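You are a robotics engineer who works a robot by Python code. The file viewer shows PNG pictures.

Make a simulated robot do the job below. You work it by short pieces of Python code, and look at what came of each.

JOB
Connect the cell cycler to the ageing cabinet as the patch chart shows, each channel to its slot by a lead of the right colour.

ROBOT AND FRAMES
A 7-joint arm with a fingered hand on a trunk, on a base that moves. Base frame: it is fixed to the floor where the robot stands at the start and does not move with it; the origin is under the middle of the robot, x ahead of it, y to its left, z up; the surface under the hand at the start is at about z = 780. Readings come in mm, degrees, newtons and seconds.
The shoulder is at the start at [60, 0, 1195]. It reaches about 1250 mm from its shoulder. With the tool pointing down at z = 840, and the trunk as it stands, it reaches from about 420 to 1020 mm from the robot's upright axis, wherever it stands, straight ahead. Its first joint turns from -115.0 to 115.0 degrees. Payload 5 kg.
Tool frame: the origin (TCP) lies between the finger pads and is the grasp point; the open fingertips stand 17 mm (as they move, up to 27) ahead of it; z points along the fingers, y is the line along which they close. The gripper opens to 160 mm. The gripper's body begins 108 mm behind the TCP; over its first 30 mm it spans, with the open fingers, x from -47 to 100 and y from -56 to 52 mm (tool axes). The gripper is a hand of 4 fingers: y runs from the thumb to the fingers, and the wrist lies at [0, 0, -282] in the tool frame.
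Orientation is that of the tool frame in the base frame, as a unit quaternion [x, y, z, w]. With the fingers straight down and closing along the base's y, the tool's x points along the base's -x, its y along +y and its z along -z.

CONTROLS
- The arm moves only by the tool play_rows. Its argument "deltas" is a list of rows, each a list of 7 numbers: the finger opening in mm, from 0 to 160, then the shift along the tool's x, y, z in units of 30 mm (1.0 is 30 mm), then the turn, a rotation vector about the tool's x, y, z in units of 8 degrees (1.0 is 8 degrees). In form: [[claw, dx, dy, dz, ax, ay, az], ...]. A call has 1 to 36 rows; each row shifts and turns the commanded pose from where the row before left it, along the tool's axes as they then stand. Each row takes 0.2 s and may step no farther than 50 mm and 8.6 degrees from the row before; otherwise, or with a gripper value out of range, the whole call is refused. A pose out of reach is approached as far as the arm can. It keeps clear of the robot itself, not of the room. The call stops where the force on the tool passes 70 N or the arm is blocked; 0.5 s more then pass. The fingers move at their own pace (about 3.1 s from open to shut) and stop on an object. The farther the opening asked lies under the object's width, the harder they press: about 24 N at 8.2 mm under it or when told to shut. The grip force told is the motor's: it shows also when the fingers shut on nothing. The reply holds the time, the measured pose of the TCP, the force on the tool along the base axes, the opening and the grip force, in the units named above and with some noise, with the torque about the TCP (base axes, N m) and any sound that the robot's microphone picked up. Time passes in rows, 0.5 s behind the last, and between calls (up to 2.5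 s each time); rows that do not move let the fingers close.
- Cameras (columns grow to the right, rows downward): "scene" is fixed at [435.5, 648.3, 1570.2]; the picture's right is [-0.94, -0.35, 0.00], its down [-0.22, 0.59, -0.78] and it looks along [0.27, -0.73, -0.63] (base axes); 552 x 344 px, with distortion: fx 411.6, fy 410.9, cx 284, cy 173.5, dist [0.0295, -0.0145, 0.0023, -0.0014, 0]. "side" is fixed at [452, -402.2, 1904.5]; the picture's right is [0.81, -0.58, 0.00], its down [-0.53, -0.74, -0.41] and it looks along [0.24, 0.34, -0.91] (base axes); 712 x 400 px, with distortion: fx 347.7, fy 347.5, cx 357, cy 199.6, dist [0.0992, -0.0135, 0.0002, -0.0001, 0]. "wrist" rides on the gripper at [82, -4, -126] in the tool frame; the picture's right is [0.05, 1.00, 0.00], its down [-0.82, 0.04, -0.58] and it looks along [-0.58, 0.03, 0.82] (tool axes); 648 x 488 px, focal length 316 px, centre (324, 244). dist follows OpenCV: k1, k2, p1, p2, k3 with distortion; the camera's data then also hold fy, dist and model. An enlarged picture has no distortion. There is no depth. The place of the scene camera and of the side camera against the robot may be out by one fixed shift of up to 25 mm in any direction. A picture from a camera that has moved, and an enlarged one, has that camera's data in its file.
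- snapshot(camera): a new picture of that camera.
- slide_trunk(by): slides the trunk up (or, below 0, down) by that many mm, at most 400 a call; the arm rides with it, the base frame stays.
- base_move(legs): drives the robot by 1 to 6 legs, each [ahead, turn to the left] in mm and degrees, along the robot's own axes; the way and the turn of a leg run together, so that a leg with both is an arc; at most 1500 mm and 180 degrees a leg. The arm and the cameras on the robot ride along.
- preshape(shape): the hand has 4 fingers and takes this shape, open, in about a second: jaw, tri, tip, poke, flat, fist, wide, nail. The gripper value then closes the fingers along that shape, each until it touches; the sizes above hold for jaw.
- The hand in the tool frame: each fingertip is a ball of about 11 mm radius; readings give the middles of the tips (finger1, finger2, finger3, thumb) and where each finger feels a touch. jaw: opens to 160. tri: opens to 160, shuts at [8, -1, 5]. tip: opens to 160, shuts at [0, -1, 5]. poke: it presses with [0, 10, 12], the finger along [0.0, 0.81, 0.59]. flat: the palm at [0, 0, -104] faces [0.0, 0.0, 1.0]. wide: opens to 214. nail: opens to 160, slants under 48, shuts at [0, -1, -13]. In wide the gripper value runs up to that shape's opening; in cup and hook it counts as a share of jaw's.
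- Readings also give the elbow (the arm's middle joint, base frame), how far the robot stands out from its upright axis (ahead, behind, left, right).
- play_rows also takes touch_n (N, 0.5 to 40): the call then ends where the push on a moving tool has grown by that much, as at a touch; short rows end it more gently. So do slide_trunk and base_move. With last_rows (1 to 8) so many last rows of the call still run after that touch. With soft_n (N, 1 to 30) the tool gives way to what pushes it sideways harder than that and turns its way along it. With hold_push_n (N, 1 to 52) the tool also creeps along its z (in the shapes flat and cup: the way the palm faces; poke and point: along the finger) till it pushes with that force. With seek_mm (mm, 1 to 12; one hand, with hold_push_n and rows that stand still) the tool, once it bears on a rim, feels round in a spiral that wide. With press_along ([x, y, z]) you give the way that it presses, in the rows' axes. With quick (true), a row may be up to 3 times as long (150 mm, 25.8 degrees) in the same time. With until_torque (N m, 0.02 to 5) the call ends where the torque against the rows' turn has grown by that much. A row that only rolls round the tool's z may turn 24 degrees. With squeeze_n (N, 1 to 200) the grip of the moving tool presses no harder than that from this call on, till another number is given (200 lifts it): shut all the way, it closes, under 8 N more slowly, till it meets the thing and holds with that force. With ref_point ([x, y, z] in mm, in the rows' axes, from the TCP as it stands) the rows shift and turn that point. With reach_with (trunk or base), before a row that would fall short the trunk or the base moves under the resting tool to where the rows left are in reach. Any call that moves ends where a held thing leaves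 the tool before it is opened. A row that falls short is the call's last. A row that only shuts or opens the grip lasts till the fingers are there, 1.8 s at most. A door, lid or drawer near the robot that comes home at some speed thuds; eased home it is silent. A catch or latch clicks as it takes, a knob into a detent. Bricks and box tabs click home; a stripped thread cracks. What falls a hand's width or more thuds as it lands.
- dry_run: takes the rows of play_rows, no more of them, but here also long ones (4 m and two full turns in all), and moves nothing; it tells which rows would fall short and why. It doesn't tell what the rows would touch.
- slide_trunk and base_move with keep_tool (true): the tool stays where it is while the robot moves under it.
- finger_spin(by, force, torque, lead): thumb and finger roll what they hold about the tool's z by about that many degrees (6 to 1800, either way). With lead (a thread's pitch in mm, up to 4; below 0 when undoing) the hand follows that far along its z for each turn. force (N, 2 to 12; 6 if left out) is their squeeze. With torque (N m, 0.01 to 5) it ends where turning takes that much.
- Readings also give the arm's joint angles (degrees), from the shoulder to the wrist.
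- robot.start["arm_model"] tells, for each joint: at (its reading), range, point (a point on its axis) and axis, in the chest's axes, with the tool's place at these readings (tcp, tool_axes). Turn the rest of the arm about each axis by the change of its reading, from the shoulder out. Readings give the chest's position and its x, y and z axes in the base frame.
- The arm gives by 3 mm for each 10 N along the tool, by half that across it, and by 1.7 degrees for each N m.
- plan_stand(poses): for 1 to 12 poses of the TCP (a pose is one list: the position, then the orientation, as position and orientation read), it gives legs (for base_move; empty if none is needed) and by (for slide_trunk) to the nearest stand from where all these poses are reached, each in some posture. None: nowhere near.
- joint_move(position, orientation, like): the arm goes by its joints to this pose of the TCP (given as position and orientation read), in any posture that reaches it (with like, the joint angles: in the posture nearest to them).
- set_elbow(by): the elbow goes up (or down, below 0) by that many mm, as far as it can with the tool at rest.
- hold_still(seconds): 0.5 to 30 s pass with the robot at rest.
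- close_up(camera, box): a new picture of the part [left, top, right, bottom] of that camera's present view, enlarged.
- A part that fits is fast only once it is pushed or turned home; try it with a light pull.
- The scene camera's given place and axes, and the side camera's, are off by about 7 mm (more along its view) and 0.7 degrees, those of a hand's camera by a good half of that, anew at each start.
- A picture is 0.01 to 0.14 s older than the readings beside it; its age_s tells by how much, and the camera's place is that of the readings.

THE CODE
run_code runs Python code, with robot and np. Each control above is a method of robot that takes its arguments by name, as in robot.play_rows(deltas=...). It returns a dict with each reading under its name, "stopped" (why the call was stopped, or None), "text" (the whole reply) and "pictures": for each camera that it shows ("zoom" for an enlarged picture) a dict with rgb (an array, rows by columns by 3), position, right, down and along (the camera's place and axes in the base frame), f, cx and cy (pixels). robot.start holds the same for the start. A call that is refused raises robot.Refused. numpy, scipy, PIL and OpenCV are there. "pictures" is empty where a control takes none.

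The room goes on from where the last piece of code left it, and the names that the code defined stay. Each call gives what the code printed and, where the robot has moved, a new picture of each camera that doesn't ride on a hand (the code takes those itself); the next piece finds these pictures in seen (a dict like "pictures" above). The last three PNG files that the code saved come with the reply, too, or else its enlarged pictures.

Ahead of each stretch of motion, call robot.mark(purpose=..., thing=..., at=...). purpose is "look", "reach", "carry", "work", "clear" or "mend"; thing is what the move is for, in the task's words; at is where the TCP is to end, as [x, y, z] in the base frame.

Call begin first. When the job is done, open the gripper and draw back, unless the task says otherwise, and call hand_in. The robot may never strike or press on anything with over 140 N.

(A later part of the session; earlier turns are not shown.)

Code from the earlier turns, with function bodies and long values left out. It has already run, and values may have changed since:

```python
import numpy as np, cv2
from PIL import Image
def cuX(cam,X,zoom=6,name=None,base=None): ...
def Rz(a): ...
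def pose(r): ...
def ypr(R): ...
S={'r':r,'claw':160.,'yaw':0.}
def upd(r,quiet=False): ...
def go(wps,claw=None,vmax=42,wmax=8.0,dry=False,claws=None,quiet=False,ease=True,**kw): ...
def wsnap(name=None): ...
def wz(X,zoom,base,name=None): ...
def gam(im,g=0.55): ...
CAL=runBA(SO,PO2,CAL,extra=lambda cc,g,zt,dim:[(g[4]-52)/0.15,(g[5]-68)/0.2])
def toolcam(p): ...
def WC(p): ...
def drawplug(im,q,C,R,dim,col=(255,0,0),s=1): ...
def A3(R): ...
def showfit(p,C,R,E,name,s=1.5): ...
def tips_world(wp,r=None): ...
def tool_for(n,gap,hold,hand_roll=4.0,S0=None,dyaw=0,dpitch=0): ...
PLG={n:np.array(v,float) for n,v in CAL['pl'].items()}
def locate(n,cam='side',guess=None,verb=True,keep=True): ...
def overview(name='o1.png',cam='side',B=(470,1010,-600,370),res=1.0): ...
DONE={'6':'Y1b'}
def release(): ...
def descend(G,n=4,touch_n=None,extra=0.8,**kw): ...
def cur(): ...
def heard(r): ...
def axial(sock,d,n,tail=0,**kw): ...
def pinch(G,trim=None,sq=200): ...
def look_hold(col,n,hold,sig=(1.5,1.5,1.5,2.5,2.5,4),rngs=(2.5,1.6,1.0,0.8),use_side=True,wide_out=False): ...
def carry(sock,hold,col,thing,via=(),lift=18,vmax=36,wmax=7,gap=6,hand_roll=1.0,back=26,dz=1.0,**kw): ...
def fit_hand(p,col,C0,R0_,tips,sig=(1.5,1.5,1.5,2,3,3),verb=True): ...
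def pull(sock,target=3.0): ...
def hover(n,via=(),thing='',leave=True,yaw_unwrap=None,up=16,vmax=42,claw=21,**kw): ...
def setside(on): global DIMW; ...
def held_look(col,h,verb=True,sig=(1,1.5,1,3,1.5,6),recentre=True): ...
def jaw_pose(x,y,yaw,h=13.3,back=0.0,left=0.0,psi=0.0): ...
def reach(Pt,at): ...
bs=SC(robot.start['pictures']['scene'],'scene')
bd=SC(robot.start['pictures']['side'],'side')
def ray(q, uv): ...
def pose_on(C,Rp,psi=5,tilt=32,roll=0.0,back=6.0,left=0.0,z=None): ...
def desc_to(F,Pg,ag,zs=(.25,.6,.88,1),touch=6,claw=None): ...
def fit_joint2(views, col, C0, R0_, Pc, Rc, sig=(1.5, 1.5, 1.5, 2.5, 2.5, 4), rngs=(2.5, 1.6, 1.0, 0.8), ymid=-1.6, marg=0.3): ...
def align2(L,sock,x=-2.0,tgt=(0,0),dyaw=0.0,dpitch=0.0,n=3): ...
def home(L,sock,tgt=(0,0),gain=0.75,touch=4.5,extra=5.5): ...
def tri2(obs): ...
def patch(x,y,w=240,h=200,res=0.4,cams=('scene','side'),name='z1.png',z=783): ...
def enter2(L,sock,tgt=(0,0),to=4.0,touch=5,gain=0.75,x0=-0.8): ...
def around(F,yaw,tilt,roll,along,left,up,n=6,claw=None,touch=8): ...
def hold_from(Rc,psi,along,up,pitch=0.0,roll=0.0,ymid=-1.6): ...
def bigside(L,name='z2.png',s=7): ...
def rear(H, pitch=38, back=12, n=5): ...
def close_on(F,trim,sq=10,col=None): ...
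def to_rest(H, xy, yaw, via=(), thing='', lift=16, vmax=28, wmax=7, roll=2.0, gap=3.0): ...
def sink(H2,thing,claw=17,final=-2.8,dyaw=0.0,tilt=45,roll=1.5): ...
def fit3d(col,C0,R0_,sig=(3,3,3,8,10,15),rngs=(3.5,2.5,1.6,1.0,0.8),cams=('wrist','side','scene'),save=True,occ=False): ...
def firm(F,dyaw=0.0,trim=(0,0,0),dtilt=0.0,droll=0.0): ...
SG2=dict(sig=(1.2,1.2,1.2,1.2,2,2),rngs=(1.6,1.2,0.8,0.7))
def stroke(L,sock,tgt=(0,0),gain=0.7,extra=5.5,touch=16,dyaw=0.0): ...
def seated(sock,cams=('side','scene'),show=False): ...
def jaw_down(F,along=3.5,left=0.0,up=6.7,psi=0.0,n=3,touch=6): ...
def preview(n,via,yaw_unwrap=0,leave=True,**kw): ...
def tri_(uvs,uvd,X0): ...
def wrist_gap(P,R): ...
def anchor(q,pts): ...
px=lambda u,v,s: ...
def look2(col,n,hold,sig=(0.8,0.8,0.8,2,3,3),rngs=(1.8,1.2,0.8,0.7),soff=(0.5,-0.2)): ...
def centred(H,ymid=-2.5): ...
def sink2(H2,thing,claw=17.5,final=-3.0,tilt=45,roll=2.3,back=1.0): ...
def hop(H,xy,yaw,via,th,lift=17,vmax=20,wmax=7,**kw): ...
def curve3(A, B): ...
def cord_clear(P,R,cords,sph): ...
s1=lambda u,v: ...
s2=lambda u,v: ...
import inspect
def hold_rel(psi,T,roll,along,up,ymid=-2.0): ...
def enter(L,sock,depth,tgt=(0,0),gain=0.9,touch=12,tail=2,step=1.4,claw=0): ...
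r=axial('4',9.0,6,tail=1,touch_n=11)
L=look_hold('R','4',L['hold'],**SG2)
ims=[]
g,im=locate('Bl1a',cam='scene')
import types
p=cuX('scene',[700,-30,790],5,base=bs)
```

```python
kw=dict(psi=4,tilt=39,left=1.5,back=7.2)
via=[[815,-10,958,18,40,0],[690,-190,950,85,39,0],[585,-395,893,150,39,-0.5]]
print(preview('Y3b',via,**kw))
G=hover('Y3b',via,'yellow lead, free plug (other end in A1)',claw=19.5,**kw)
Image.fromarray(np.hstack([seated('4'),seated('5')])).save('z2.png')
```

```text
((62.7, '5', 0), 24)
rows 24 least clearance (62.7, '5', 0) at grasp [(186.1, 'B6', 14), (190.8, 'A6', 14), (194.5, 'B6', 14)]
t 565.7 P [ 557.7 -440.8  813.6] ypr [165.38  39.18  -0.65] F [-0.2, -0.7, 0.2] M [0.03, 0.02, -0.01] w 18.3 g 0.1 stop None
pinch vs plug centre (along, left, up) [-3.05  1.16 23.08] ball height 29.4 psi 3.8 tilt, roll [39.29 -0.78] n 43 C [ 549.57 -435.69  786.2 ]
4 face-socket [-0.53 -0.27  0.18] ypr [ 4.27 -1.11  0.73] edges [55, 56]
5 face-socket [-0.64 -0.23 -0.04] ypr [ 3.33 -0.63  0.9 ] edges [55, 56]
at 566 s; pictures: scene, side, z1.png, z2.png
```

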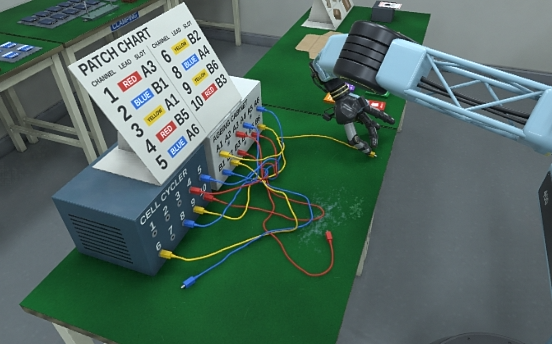

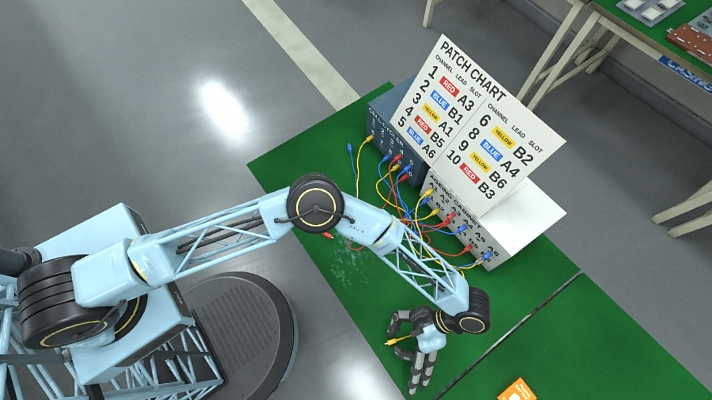

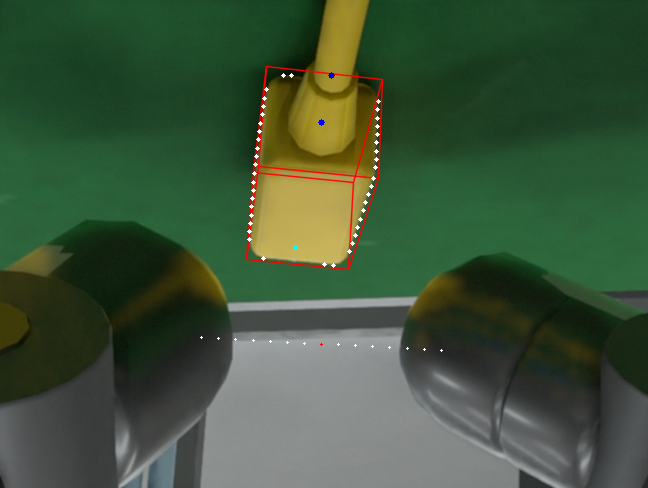

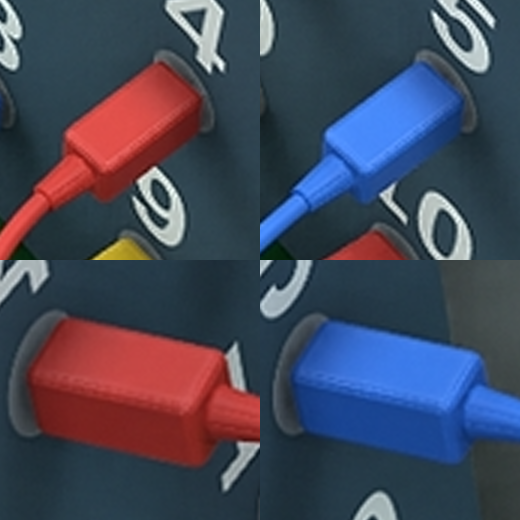

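```python
G=descend(G,n=4,extra=1.2,left=1.0,back=7.0); print(S['r']['fingertips'])
```

```text
t 567.1 P [ 560.9 -443.1  799.3] ypr [165.34  39.2   -0.76] F [0.9, 1.3, 2.5] M [0.02, -0.02, 0.01] w 18.3 g 0.0 stop None
shift [  3.68  -1.1  -15.91] touch [None, None, None, [8.5, -25.2, 19.0]]
pinch vs plug centre (along, left, up) [-8.03  2.1   8.55] ball height 14.9 psi 4.0 tilt, roll [39.15 -0.62] n 41 C [ 549.9  -436.55  786.2 ]
[[30.1, 125.3, -14.4], [-0.1, 20.4, 6.4], [-30.3, 124.9, -15.3], [1.1, -22.3, 5.1]]
at 567 s; pictures: scene, side, z1.png
```

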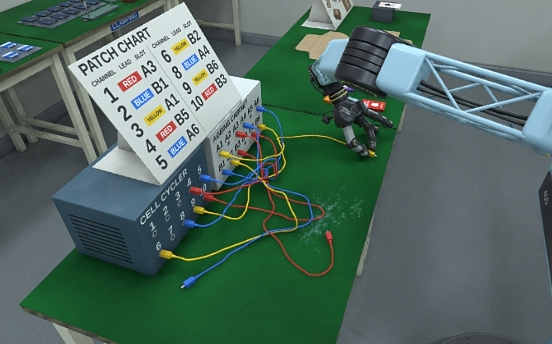

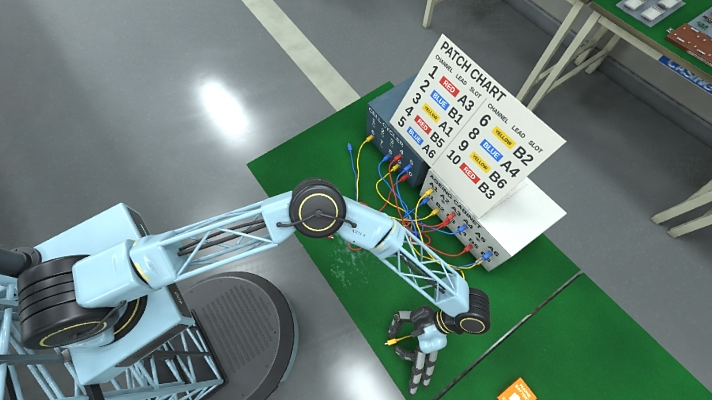

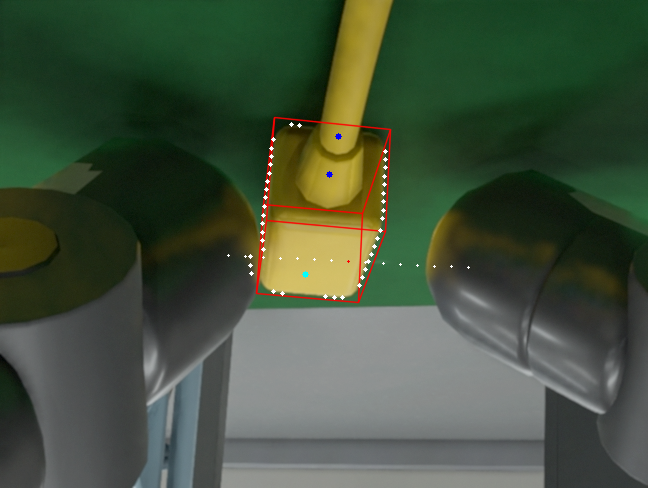

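```python
H=pinch(G,(0.7,-1.0,0.0),sq=10)
```

```text
t 568.8 P [ 560.6 -442.7  799.7] ypr [165.43  38.4   -0.28] F [-0.8, -3.1, 3.2] M [-0.38, -0.01, 0.03] w 10.7 g 9.9 stop None
[[30.2, 119.1, -11.1], [0.8, 12.8, 4.9], [-30.5, 110.6, -3.7], [-0.1, -18.2, 2.3]] [[36.3, 119.6, -3.7], [1.2, 4.9, 5.7], None, [1.4, -8.7, 4.9]]
held: pinch vs plug [-7.64  1.58  7.71] plug ypr [160.68   0.63   6.05] psi 4.8 edge offsets thumb/finger 2.08 0.63 n 16
at 569 s; pictures: scene, side, z1.png
```

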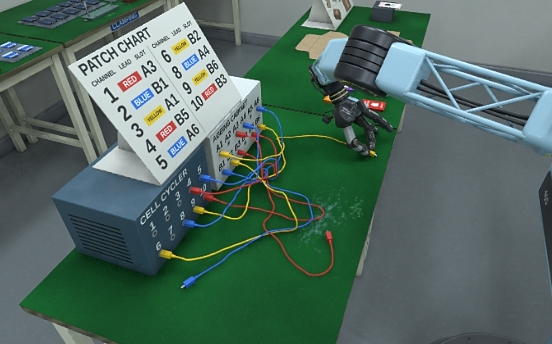

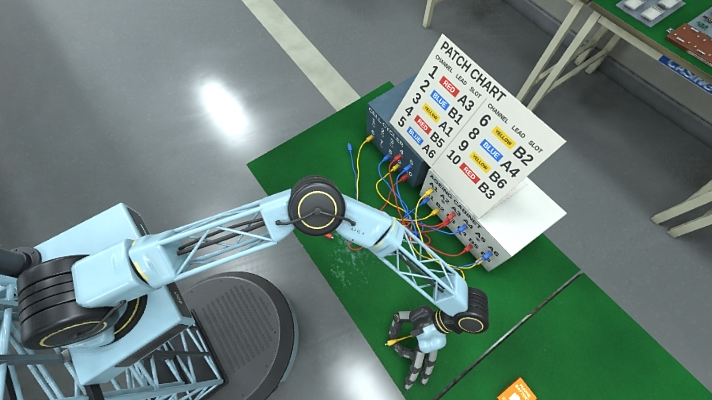

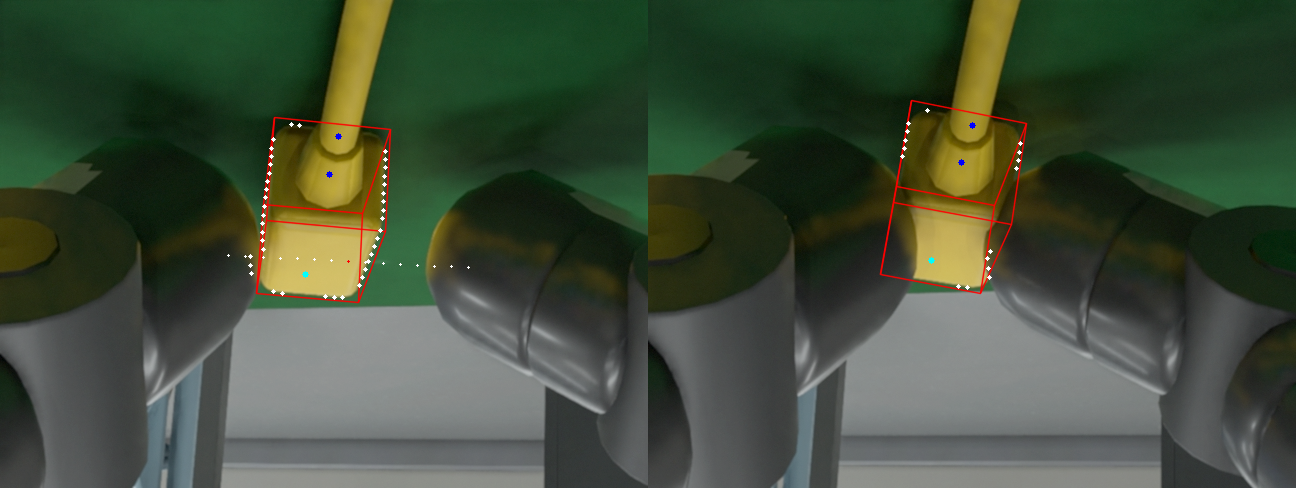

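```python
via=[[553,-350,822,143,39,1.0],[557,-200,823,124,39,2.0],[572,-38,824,119,39,2.0]]
Hc=centred(H,ymid=-2.6); H2=to_rest(Hc,(577.8,-51.3),114,via,'yellow lead plug for channel 3',lift=17,vmax=24,wmax=6)
if H2:
    H2['hold0']=H2['hold']; Image.fromarray(np.hstack([H2['im'],H2['raw']])).save('z2.png')
    overview('z1.png',cam='scene')
```

```text
t 573.5 P [578.4 -56.6 814.3] ypr [119.24  38.85   2.42] F [0.2, -0.1, 0.1] M [0.0, 0.02, -0.02] w 9.4 g 4.5 stop None
21 [578.45 -56.97 814.12] [[30.0, 102.6, 0.6], [0.0, 13.9, 6.1], [-29.5, 102.7, 0.8], [-1.0, -18.1, 4.9]] [None, [1.1, 5.2, 7.6], None, [2.0, -8.4, 7.4]]
held: pinch vs plug [-7.74  0.95  7.94] plug ypr [114.8    0.69   5.3 ] psi 4.5 edge offsets thumb/finger 1.93 1.24 n 10
pinch point [574.51 -50.78 802.13] error [-3.29  0.52]
at 573 s; pictures: scene, side, z2.png, z1.png
```

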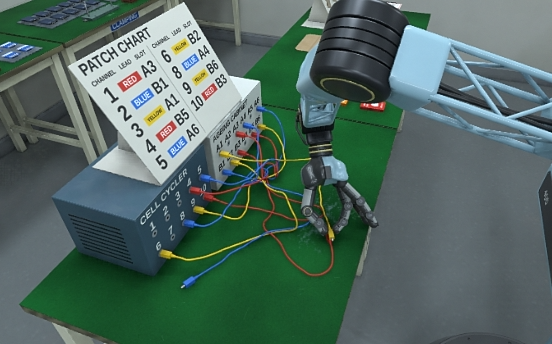

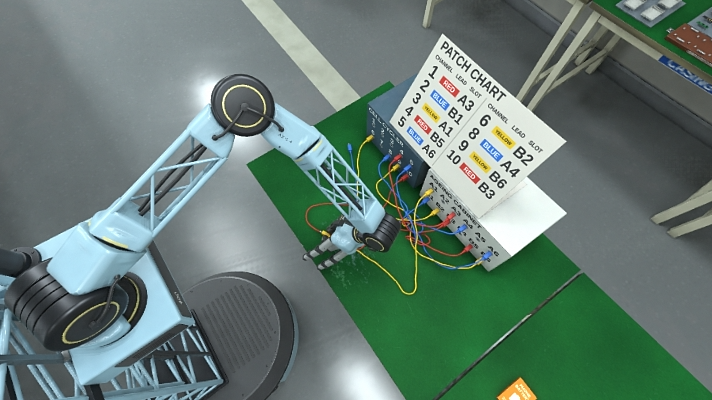

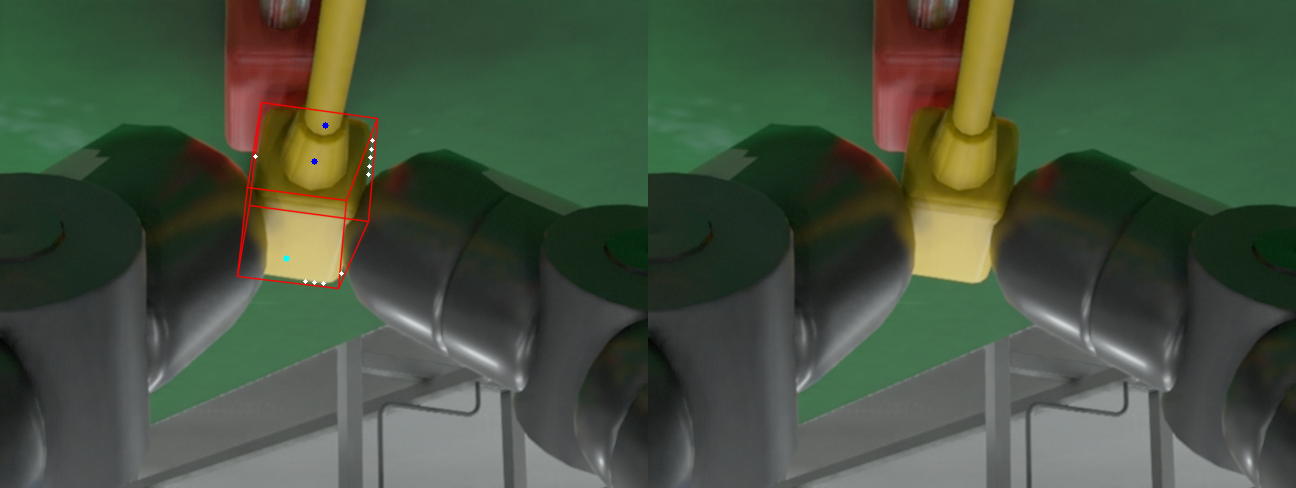

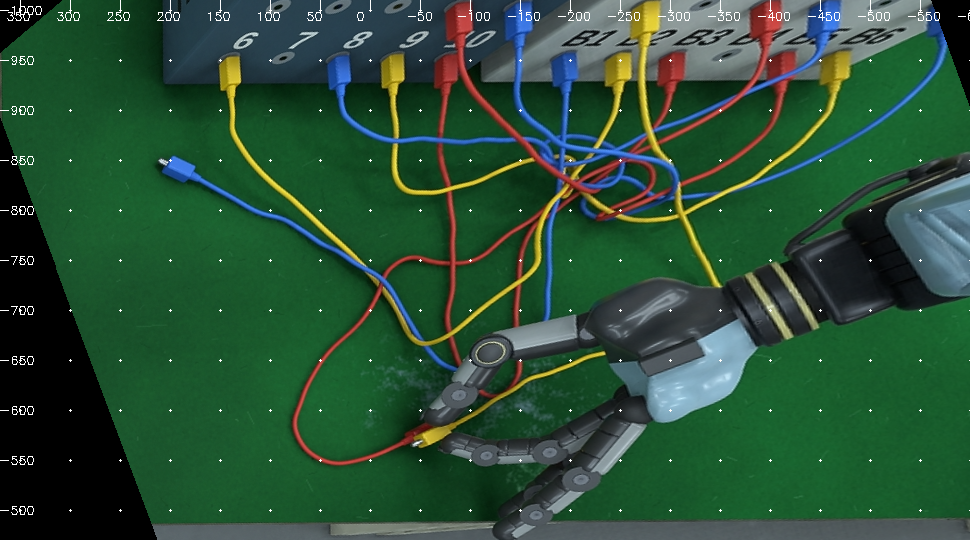

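```python
def ped_rel(H2,col,ped):
    wp=wsnap(); Pc,Rc=toolcam(wp); Cp=np.array([ped[0],ped[1],CAL['zt']+5.6]); a=wz(Cp+[0,0,5],4,wp); h=H2['hold']
    C,Rp,E=fit_hand(a,col,Cp,Rz(ped[2]),tips_world(wp),sig=(1.5,2.5,0.5,1.5,0.3,0.3),verb=False)
    pt=Pc+Rc@(h[0]+h[1][:,0]*(-5.5)); im=showfit(a,C,Rp,E,None,s=1); drawplug(im,WC(a),Pc+Rc@h[0],Rc@h[1],CAL['dim'],col=(255,255,255),s=1)
    Image.fromarray(im).save('z1.png'); Ry_=Rz(A3(Rc@h[1])[0]); print('pedestal',C,A3(Rp),len(E),'pedestal - pinch (along,left,up)',Ry_.T@(C-pt)); return C-pt
e=ped_rel(H2,'R',PLG['R1b'])
```

```text
pedestal [577.9  -51.75 787.22] [-67.04  -0.02   0.1 ] 33 pedestal - pinch (along,left,up) [ -2.3   -2.67 -14.91]
at 573 s; pictures: z1.png
```

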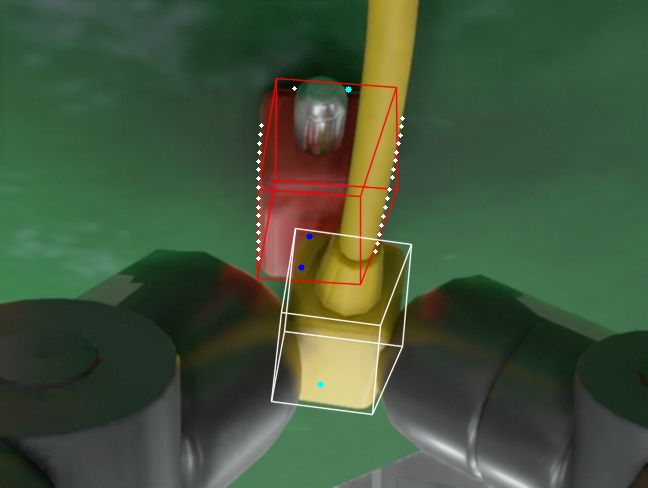

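```python
Pc,Rc=pose(S['r']); h=H2['hold0']; pt=Pc+Rc@(h[0]+h[1][:,0]*(-5.5))
H2['xy']=(pt+Rz(114.8)@[0.5,-3.5,0])[:2]
F=sink2(H2,'yellow lead plug for channel 3',claw=18.5,back=-0.5,final=-3.2,roll=2.8)
p=cuX('scene',[580,-52,795],6,base=bs); Image.fromarray(cv2.resize(gam(p['rgb'],.8),None,fx=1.6,fy=1.6,interpolation=cv2.INTER_CUBIC)).save('z2.png')
```

```text
error [2.97 1.92] height over rest 2.238140415908674
t 574.0 P [579.4 -55.6 815.7] ypr [119.24  38.85   2.42] F [0.7, 0.0, -0.4] M [0.0, -0.03, -0.02] w 9.4 g 4.3 stop None
error [1.97 0.92] height over rest 3.638140415908765
t 575.3 P [581.4 -54.2 804.6] ypr [119.44  44.72   3.12] F [1.7, -0.8, 2.0] M [-0.2, 0.2, 0.14] w 17.9 g 0.0 stop None
[[29.9, 104.4, 0.5], [-0.2, 17.9, 5.7], [-29.5, 102.7, 0.8], [-0.1, -22.5, 4.1]] [[37.7, 103.1, 7.6], None, None, None]
C [577.5  -42.91 799.12] ypr [116.25  -0.45   0.21] edges [35] fit [ 1.47 -1.29 -0.32  1.5  -0.45  0.21]
pinch vs plug [-7.84  0.36  1.74] psi 3.1
at 575 s; pictures: scene, side, z1.png, z2.png
```

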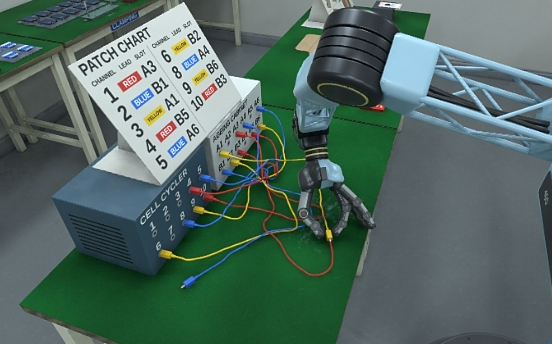

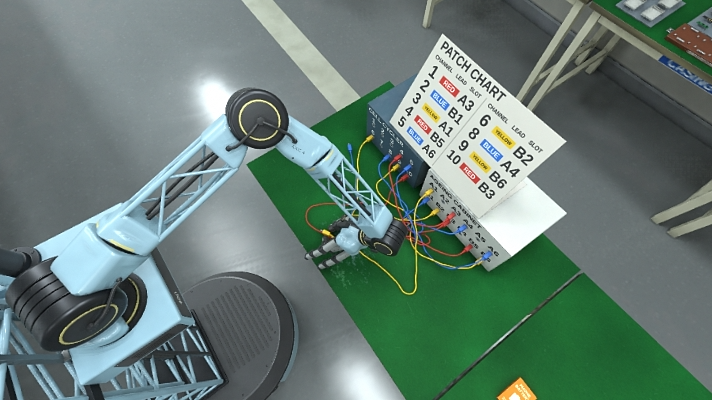

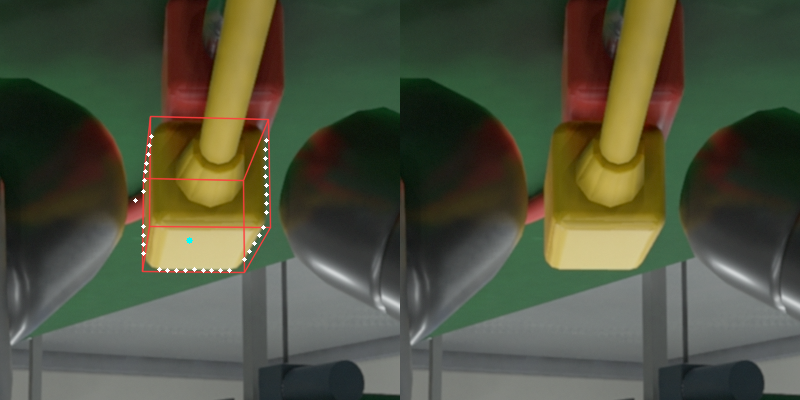

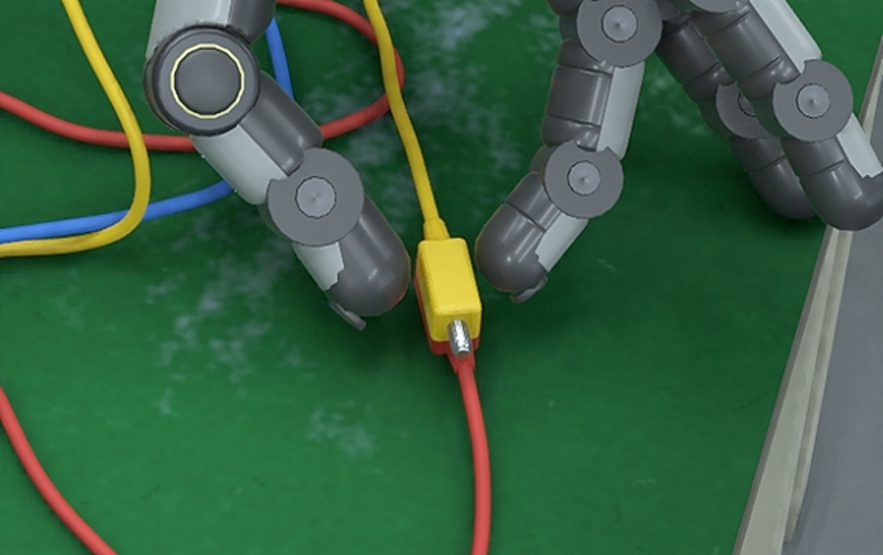

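```python
hold=firm(F,4.0,(0.8,0.5,0.8))
ft=np.array(S['r']['fingertips'])
Hh=held_look('Y',hold_rel(6,44.5,1.5,-5.3,1.5,ymid=-1.8),recentre=False,sig=(1.0,0.6,1.0,2,2,3))
print(ypr(Hh['hold'][1].T)); Image.fromarray(np.hstack([Hh['im'],Hh['raw']])).save('z2.png')
```

```text
t 576.4 P [580.9 -52.8 804.3] ypr [122.72  45.19   2.56] F [-0.9, -0.4, 0.6] M [-0.02, 0.0, -0.01] w 9.9 g 23.6 stop None
[[30.2, 119.8, -10.5], [-0.2, 13.0, 6.4], [-30.5, 119.5, -9.8], [-0.4, -17.2, 3.3]] [None, [-0.4, 5.4, 4.6], None, [-0.9, -6.4, 3.9]]
held: pinch vs plug [-5.4   0.1  -0.18] plug ypr [117.01  -2.41   0.4 ] psi 5.9 edge offsets thumb/finger -6.78 -6.29 n 10
[ 5.76 42.8   2.32]
at 576 s; pictures: scene, side, z2.png
```

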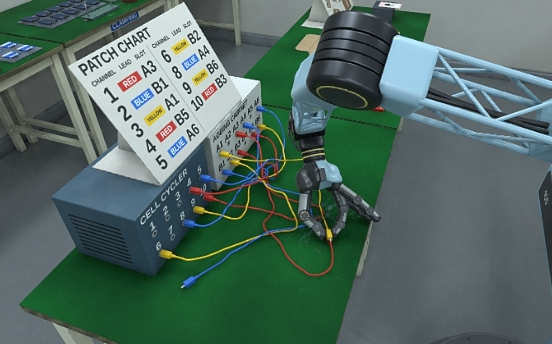

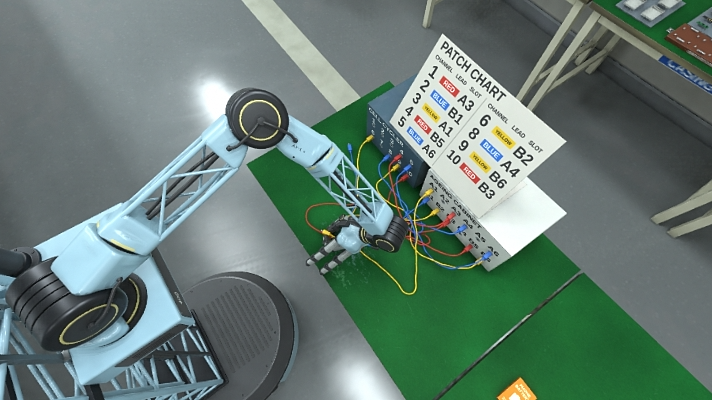

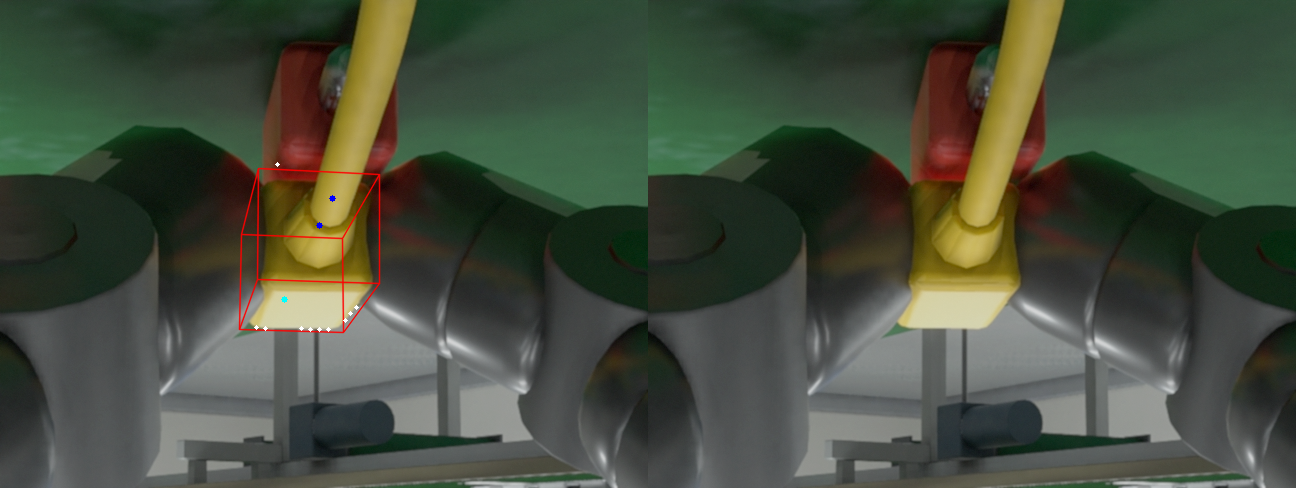

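```python
hold1=hold_rel(5.8,44.0,1.5,-5.4,-0.3,ymid=-1.6)
Pt,Rt=tool_for('3',7.5,hold1,hand_roll=0.5); at=ypr(Rt); print(Pt,at)
via=[[625,-25,905,105,44,2],[730,28,935,56,44,1],[820,54,925,15,at[1],0.5]]
L=carry('3',hold1,'Y','yellow lead plug to channel 3',via,lift=38,gap=7.5,back=16,dz=0.5,hand_roll=0.5,sig=(2,2,2,3,3,4))
if L: bigside(L)
```

```text
[888.65  62.12 894.05] [ 6.19 43.9   0.5 ]
rows 21 target [888.65  62.12 894.55] [ 6.19 43.9   0.5 ]
t 581.0 P [889.5  63.1 892.3] ypr [ 6.32 43.73  0.06] F [-0.7, 0.2, -0.5] M [0.01, 0.03, -0.02] w 9.8 g 24.4 stop None
[[29.6, 103.2, 2.0], [-0.5, 12.9, 5.2], [-30.2, 94.7, 4.5], [0.5, -15.9, 3.2]] [None, [-0.7, 5.8, 4.9], None, [0.0, -6.2, 4.2]]
sockets ['1', '7'] ['1', '2', '3'] edges [12, 20] fit [-1.33  0.03  0.79  0.3  -0.33 -1.25]
plug ypr [ 0.88 -0.15 -2.71] hand [ 6.37 43.68  0.06] pinch vs plug [-4.04 -0.38 -1.09] TIP-SOCKET [-8.69  1.54 -0.6 ] sd 0.56 0.17
at 581 s; pictures: scene, side, z1.png, z2.png
```

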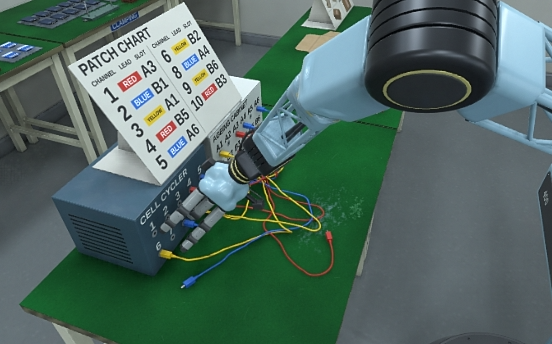

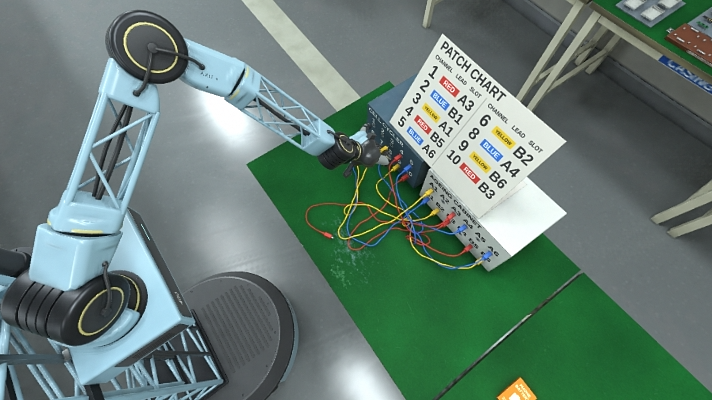

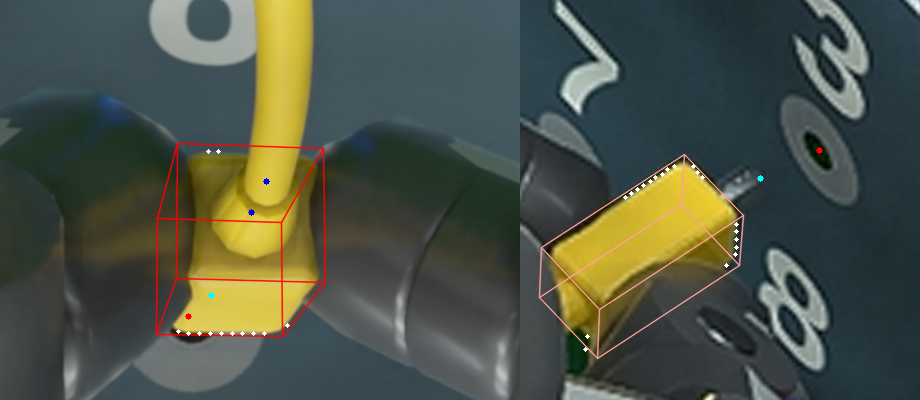

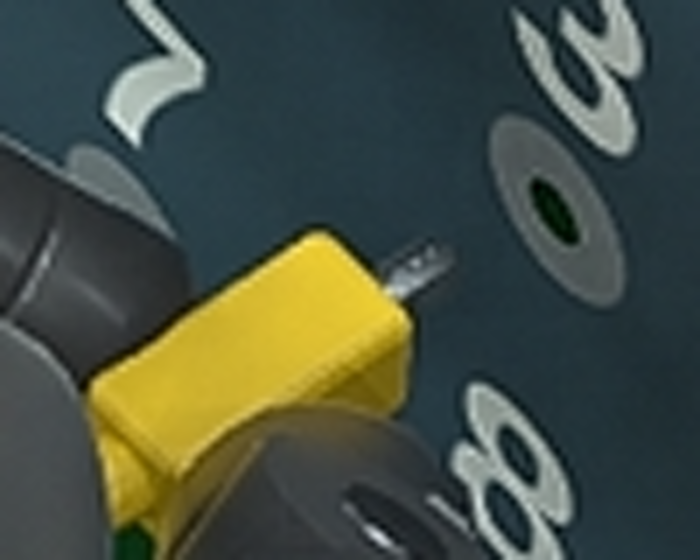

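```python
P,R,a=cur()
robot.mark(purpose='work',thing='yellow lead plug into channel 3',at=[float(P[0]+18.5),float(P[1]-1.5),float(P[2]+0.9)])
r=align2(L,'3',x=-3,tgt=(0.0,0.3),dyaw=2.1,n=2)
L=look_hold('Y','3',L['hold'],**SG2); bigside(L)
```

```text
t 581.7 P [893.3  61.2 894.3] ypr [ 8.32 44.04  0.1 ] F [0.1, -1.0, -1.0] M [-0.01, 0.0, 0.0] w 9.8 g 24.4 stop None
sockets ['1', '7'] ['1', '2', '3'] edges [12, 20] fit [ 0.25  0.09 -0.06  0.46 -0.07  0.01]
plug ypr [ 3.26 -0.59 -2.61] hand [ 8.28 44.07  0.11] pinch vs plug [-4.29 -0.44 -1.02] TIP-SOCKET [-2.99  0.82  1.45] sd 0.34 0.16
at 582 s; pictures: scene, side, z1.png, z2.png
```

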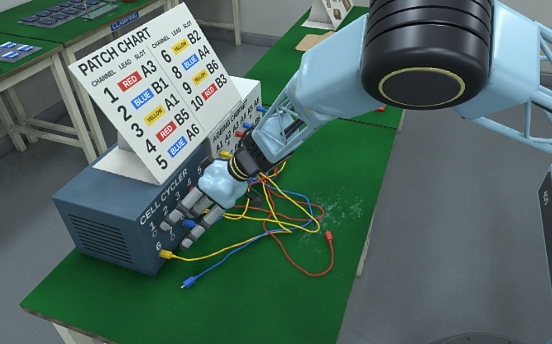

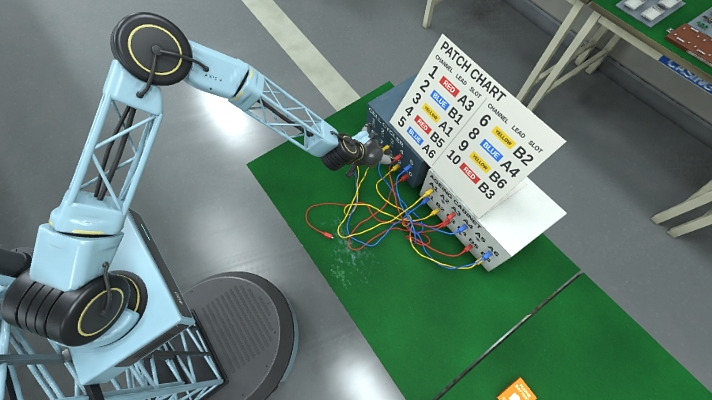

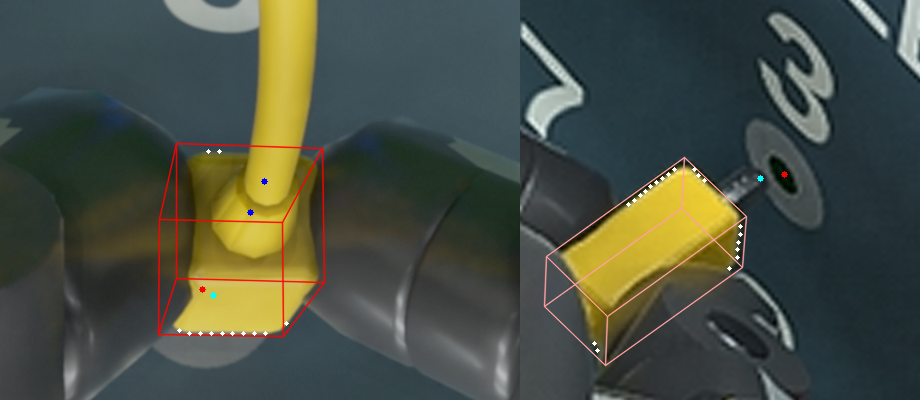

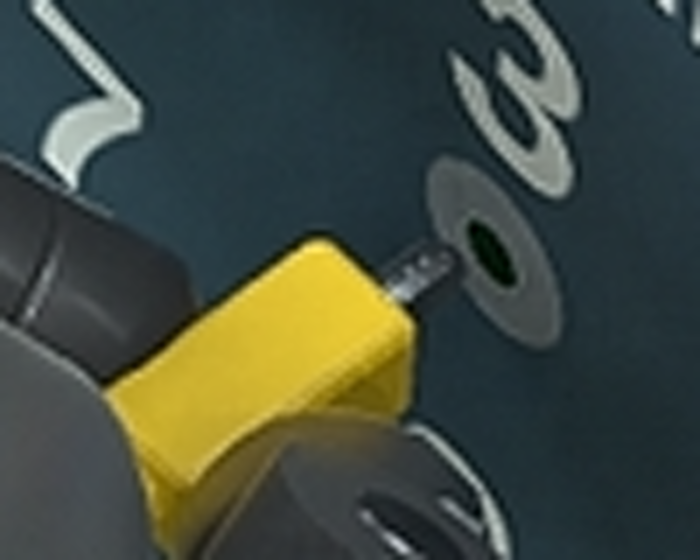

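```python
r=stroke(L,'3',tgt=(0.15,0.3),gain=0.85)
if heard(r):
    f=pull('3',4.0); print('pull',f)
L=look_hold('Y','3',L['hold'],**SG2); bigside(L)
```

```text
t 584.1 P [908.2  59.  894. ] ypr [ 8.54 43.82  0.03] F [-13.3, -0.2, -0.6] M [-0.02, 0.03, -0.01] w 10.1 g 24.2 stop None
['heard: snap'] [None, [1.0, 7.1, 4.1], None, [-0.1, -5.3, 4.4]]
t 585.2 P [906.2  61.4 892.9] ypr [ 8.43 44.03  0.05] F [2.8, 1.0, 2.0] M [-0.03, -0.01, -0.02] w 9.9 g 24.2 stop None
[] [3.54, 1.13, 0.94] [None, [-0.2, 5.9, 4.8], None, [-0.6, -7.0, 4.0]]
pull 3.54
sockets ['1', '7'] ['2'] edges [12, 21] fit [-0.07 -0.02  0.21  0.09 -0.48 -0.21]
plug ypr [ 3.61 -1.08 -2.9 ] hand [ 8.52 44.09  0.03] pinch vs plug [-4.23 -0.41 -1.19] TIP-SOCKET [9.2  0.02 0.69] sd 0.36 0.16
at 585 s; pictures: scene, side, z1.png, z2.png
```

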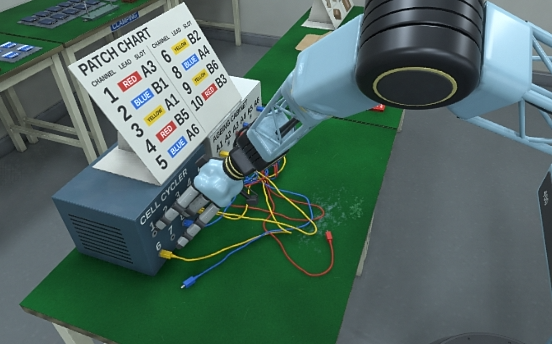

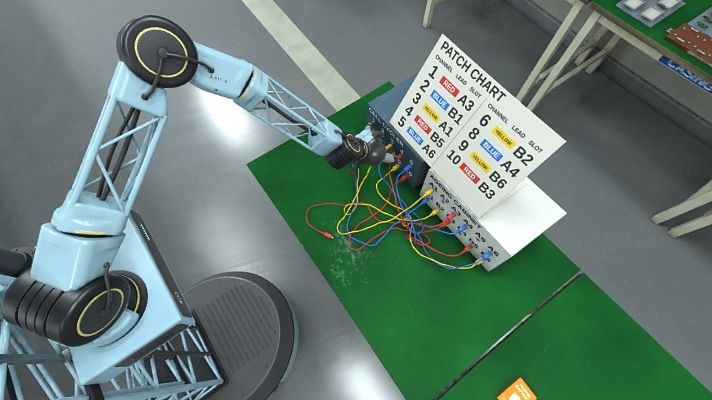

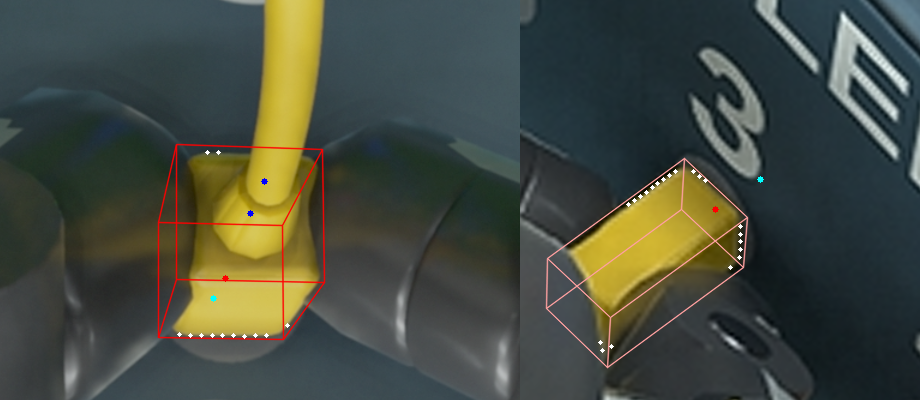

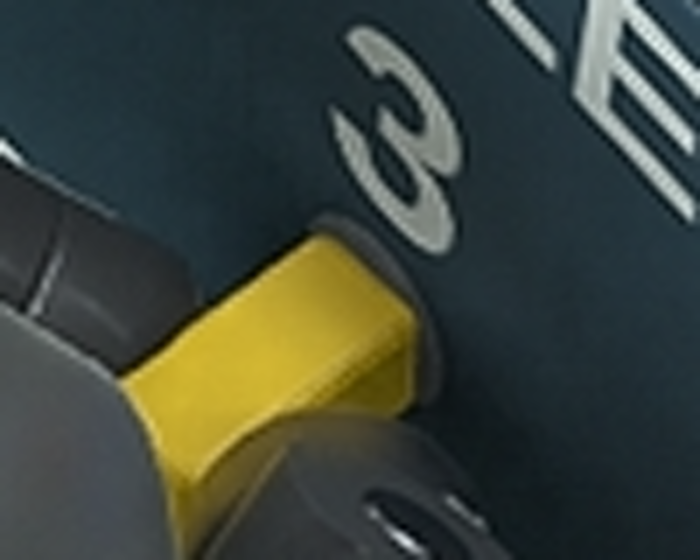

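```python
P,R,a=cur(); robot.mark(purpose='clear',thing='yellow plug in channel 3',at=[float(x) for x in P+[-30,0,28]])
r=upd(robot.play_rows(deltas=[[19,0,0,0,0,0,0]])); S['claw']=19; print(r['fingertips'],r.get('touch'))
DONE['3']='Y3b'; PLG.pop('Y3b')
ims=[]
g,im=locate('R1b'); ims.append(im)
g,im=locate('Bl1a',cam='scene'); ims.append(im)
p=cuX('scene',[700,-20,800],4,base=bs); Image.fromarray(cv2.resize(gam(p['rgb'],.8),None,fx=2.2,fy=2.2,interpolation=cv2.INTER_CUBIC)).save('z1.png')
overview('z2.png'); overview('z3.png',cam='scene');
```

```text
t 587.1 P [906.1  61.5 892.7] ypr [ 8.58 44.04  0.12] F [-0.5, -0.4, 0.0] M [-0.02, 0.02, 0.01] w 19.5 g 0.1 stop None
[[29.4, 119.0, -9.7], [-0.4, 18.6, 5.3], [-29.8, 118.3, -9.2], [-0.5, -22.6, 4.1]] None
R1b side [577.84 -51.26 -62.51] moved [0.02 0.08 0.19] n 55 res 0.14
Bl1a scene [840.19 192.8   64.68] moved [ 0.   -0.01 -0.01] n 58 res 0.18
at 587 s; pictures: scene, side, z1.png, z2.png, z3.png
```

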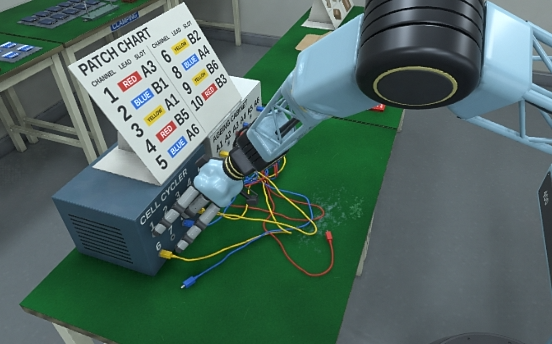

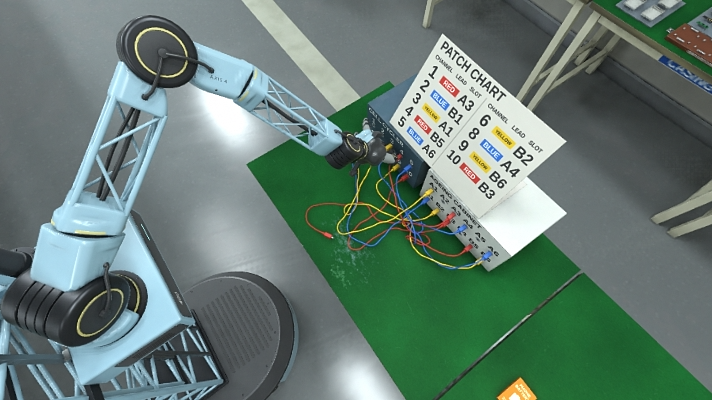

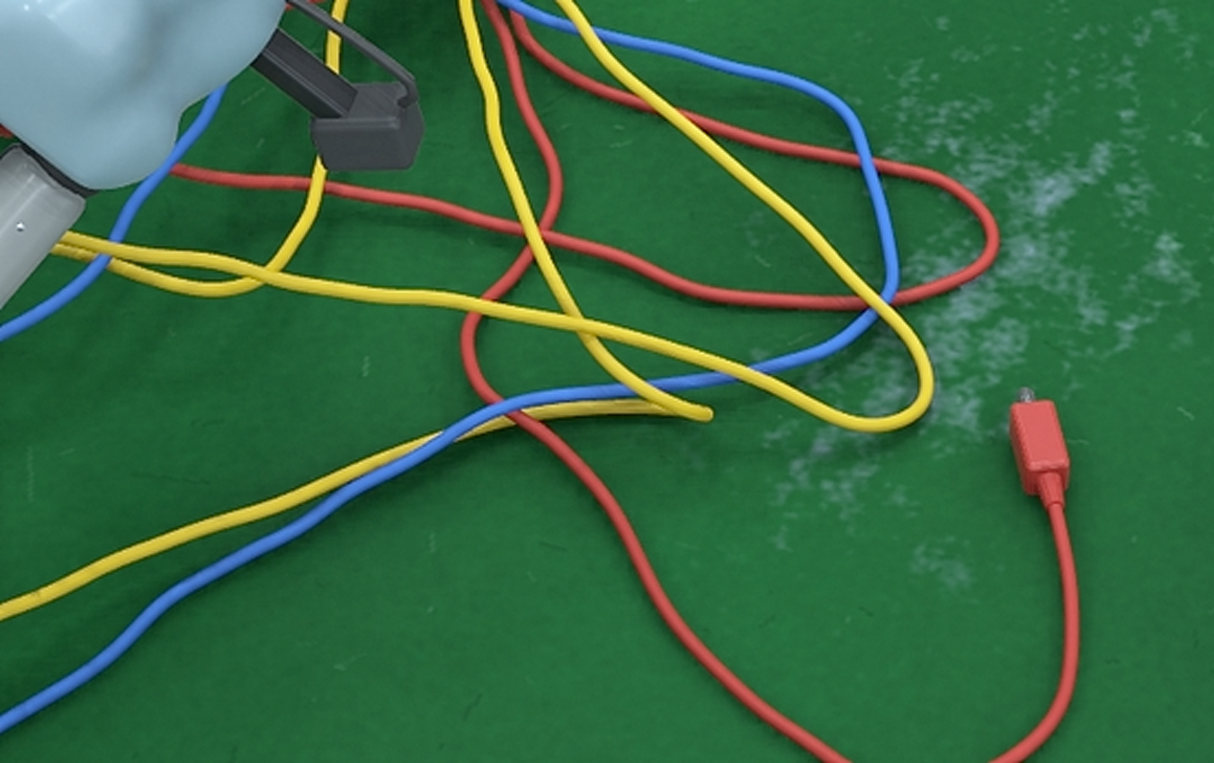

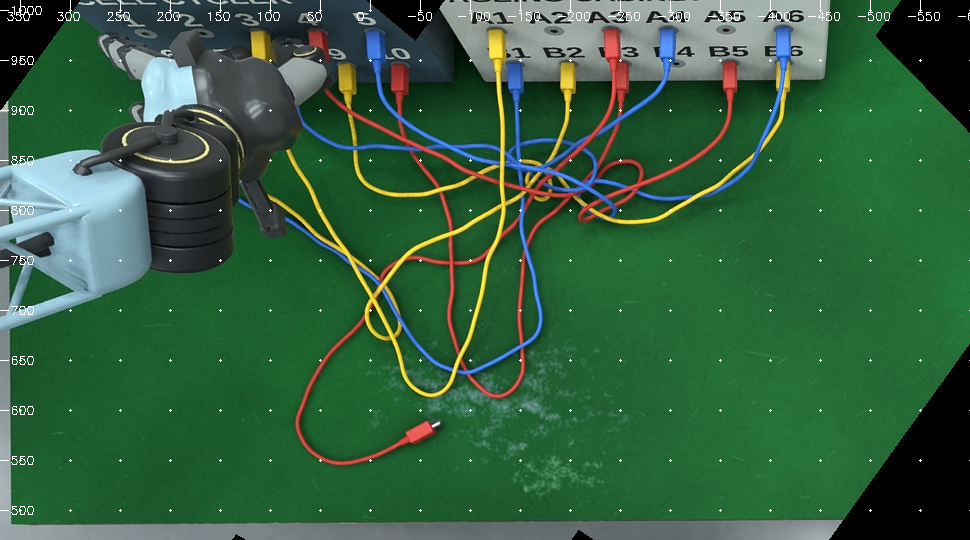

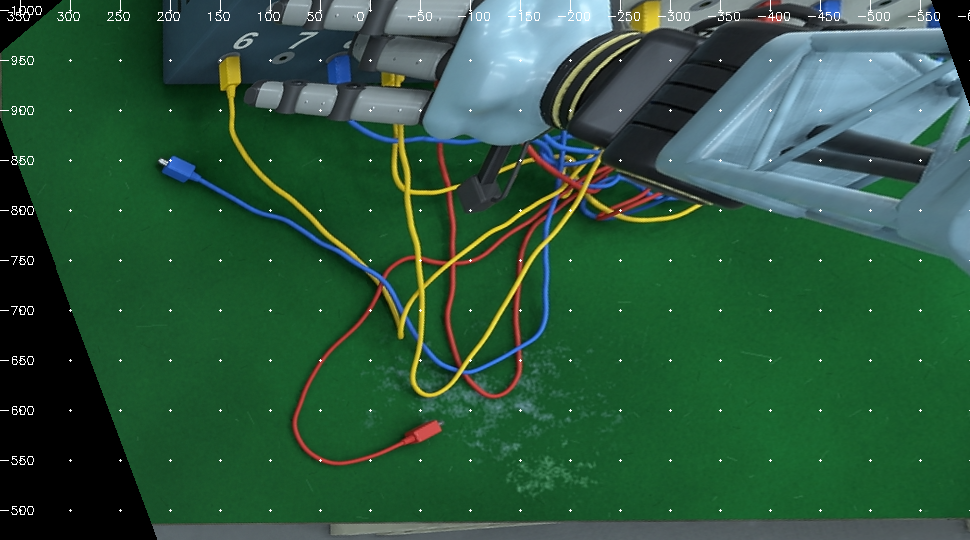

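```python
print([ (j['range']) for j in robot.start['arm_model']['joints']] if 'joints' in robot.start['arm_model'] else robot.start['arm_model'])
print({k:v for k,v in S['r'].items() if 'joint' in k})
for yw in (200,215,230):
    wps=[[870,61,925,8,44,0],[800,150,900,60,39,0],[680,150,880,130,36,0],[590,40,860,yw-25,34,0],[584,-48,806,yw,34,2]]
    t,n=go(wps,dry=True,vmax=50,wmax=8.4); print(yw,n,t[:330]); print()
```

```text
{'at': [21.13, 17.44, 24.11, 109.93, -8.6, 54.37, -82.98], 'range': [[-112.0, 112.0], [-18.0, 155.0], [-147.0, 147.0], [2.0, 147.0], [-164.0, 164.0], [-115.0, 115.0], [-172.0, 172.0]], 'point': [[59.9, -0.1, -99.9], [59.9, -0.1, 0.1], [101.8, -16.2, 143.0], [240.9, -51.1, 464.5], [385.3, -39.7, 413.4], [638.1, -8.4, 230.9], [638.1, -8.3, 160.9]], 'axis': [[0.0001, 0.0, -1.0], [0.3605, 0.9328, 0.0001], [0.2794, -0.1081, 0.9541], [-0.0346, 0.9919, 0.1225], [0.8068, 0.1, -0.5823], [-0.1224, 0.9925, 0.0009], [0.0001, 0.0009, -1.0]], 'slides': [False, False, False, False, False, False, False], 'tcp': [638.2, -8.1, -50.8], 'tool_axes': [[-1.0, -0.0001, -0.0001], [-0.0001, 1.0, 0.0009], [0.0001, 0.0009, -1.0]]}
{'joint angles': [-33.6, 59.2, -42.0, 103.9, -47.1, -34.0, -22.0], "joints allow a turn about the tool's z of": [360.0, -180.0]}
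200 26 every row is in reach
fingertips at the last pose, as now bent (base frame): [[652.0, -151.0, 803.0], [586.0, -69.0, 803.0], [604.0, -167.0, 835.0], [573.0, -30.0, 803.0]]

215 28 every row is in reach
fingertips at the last pose, as now bent (base frame): [[675.0, -130.0, 802.0], [590.0, -67.0, 803.0], [633.0, -157.0, 835.0], [568.0, -33.0, 803.0]]

230 30 every row is in reach
fingertips at the last pose, as now bent (base frame): [[693.0, -103.0, 803.0], [594.0, -65.0, 803.0], [659.0, -140.0, 835.0], [564.0, -37.0, 803.0]]
at 587 s; pictures: scene, side
```

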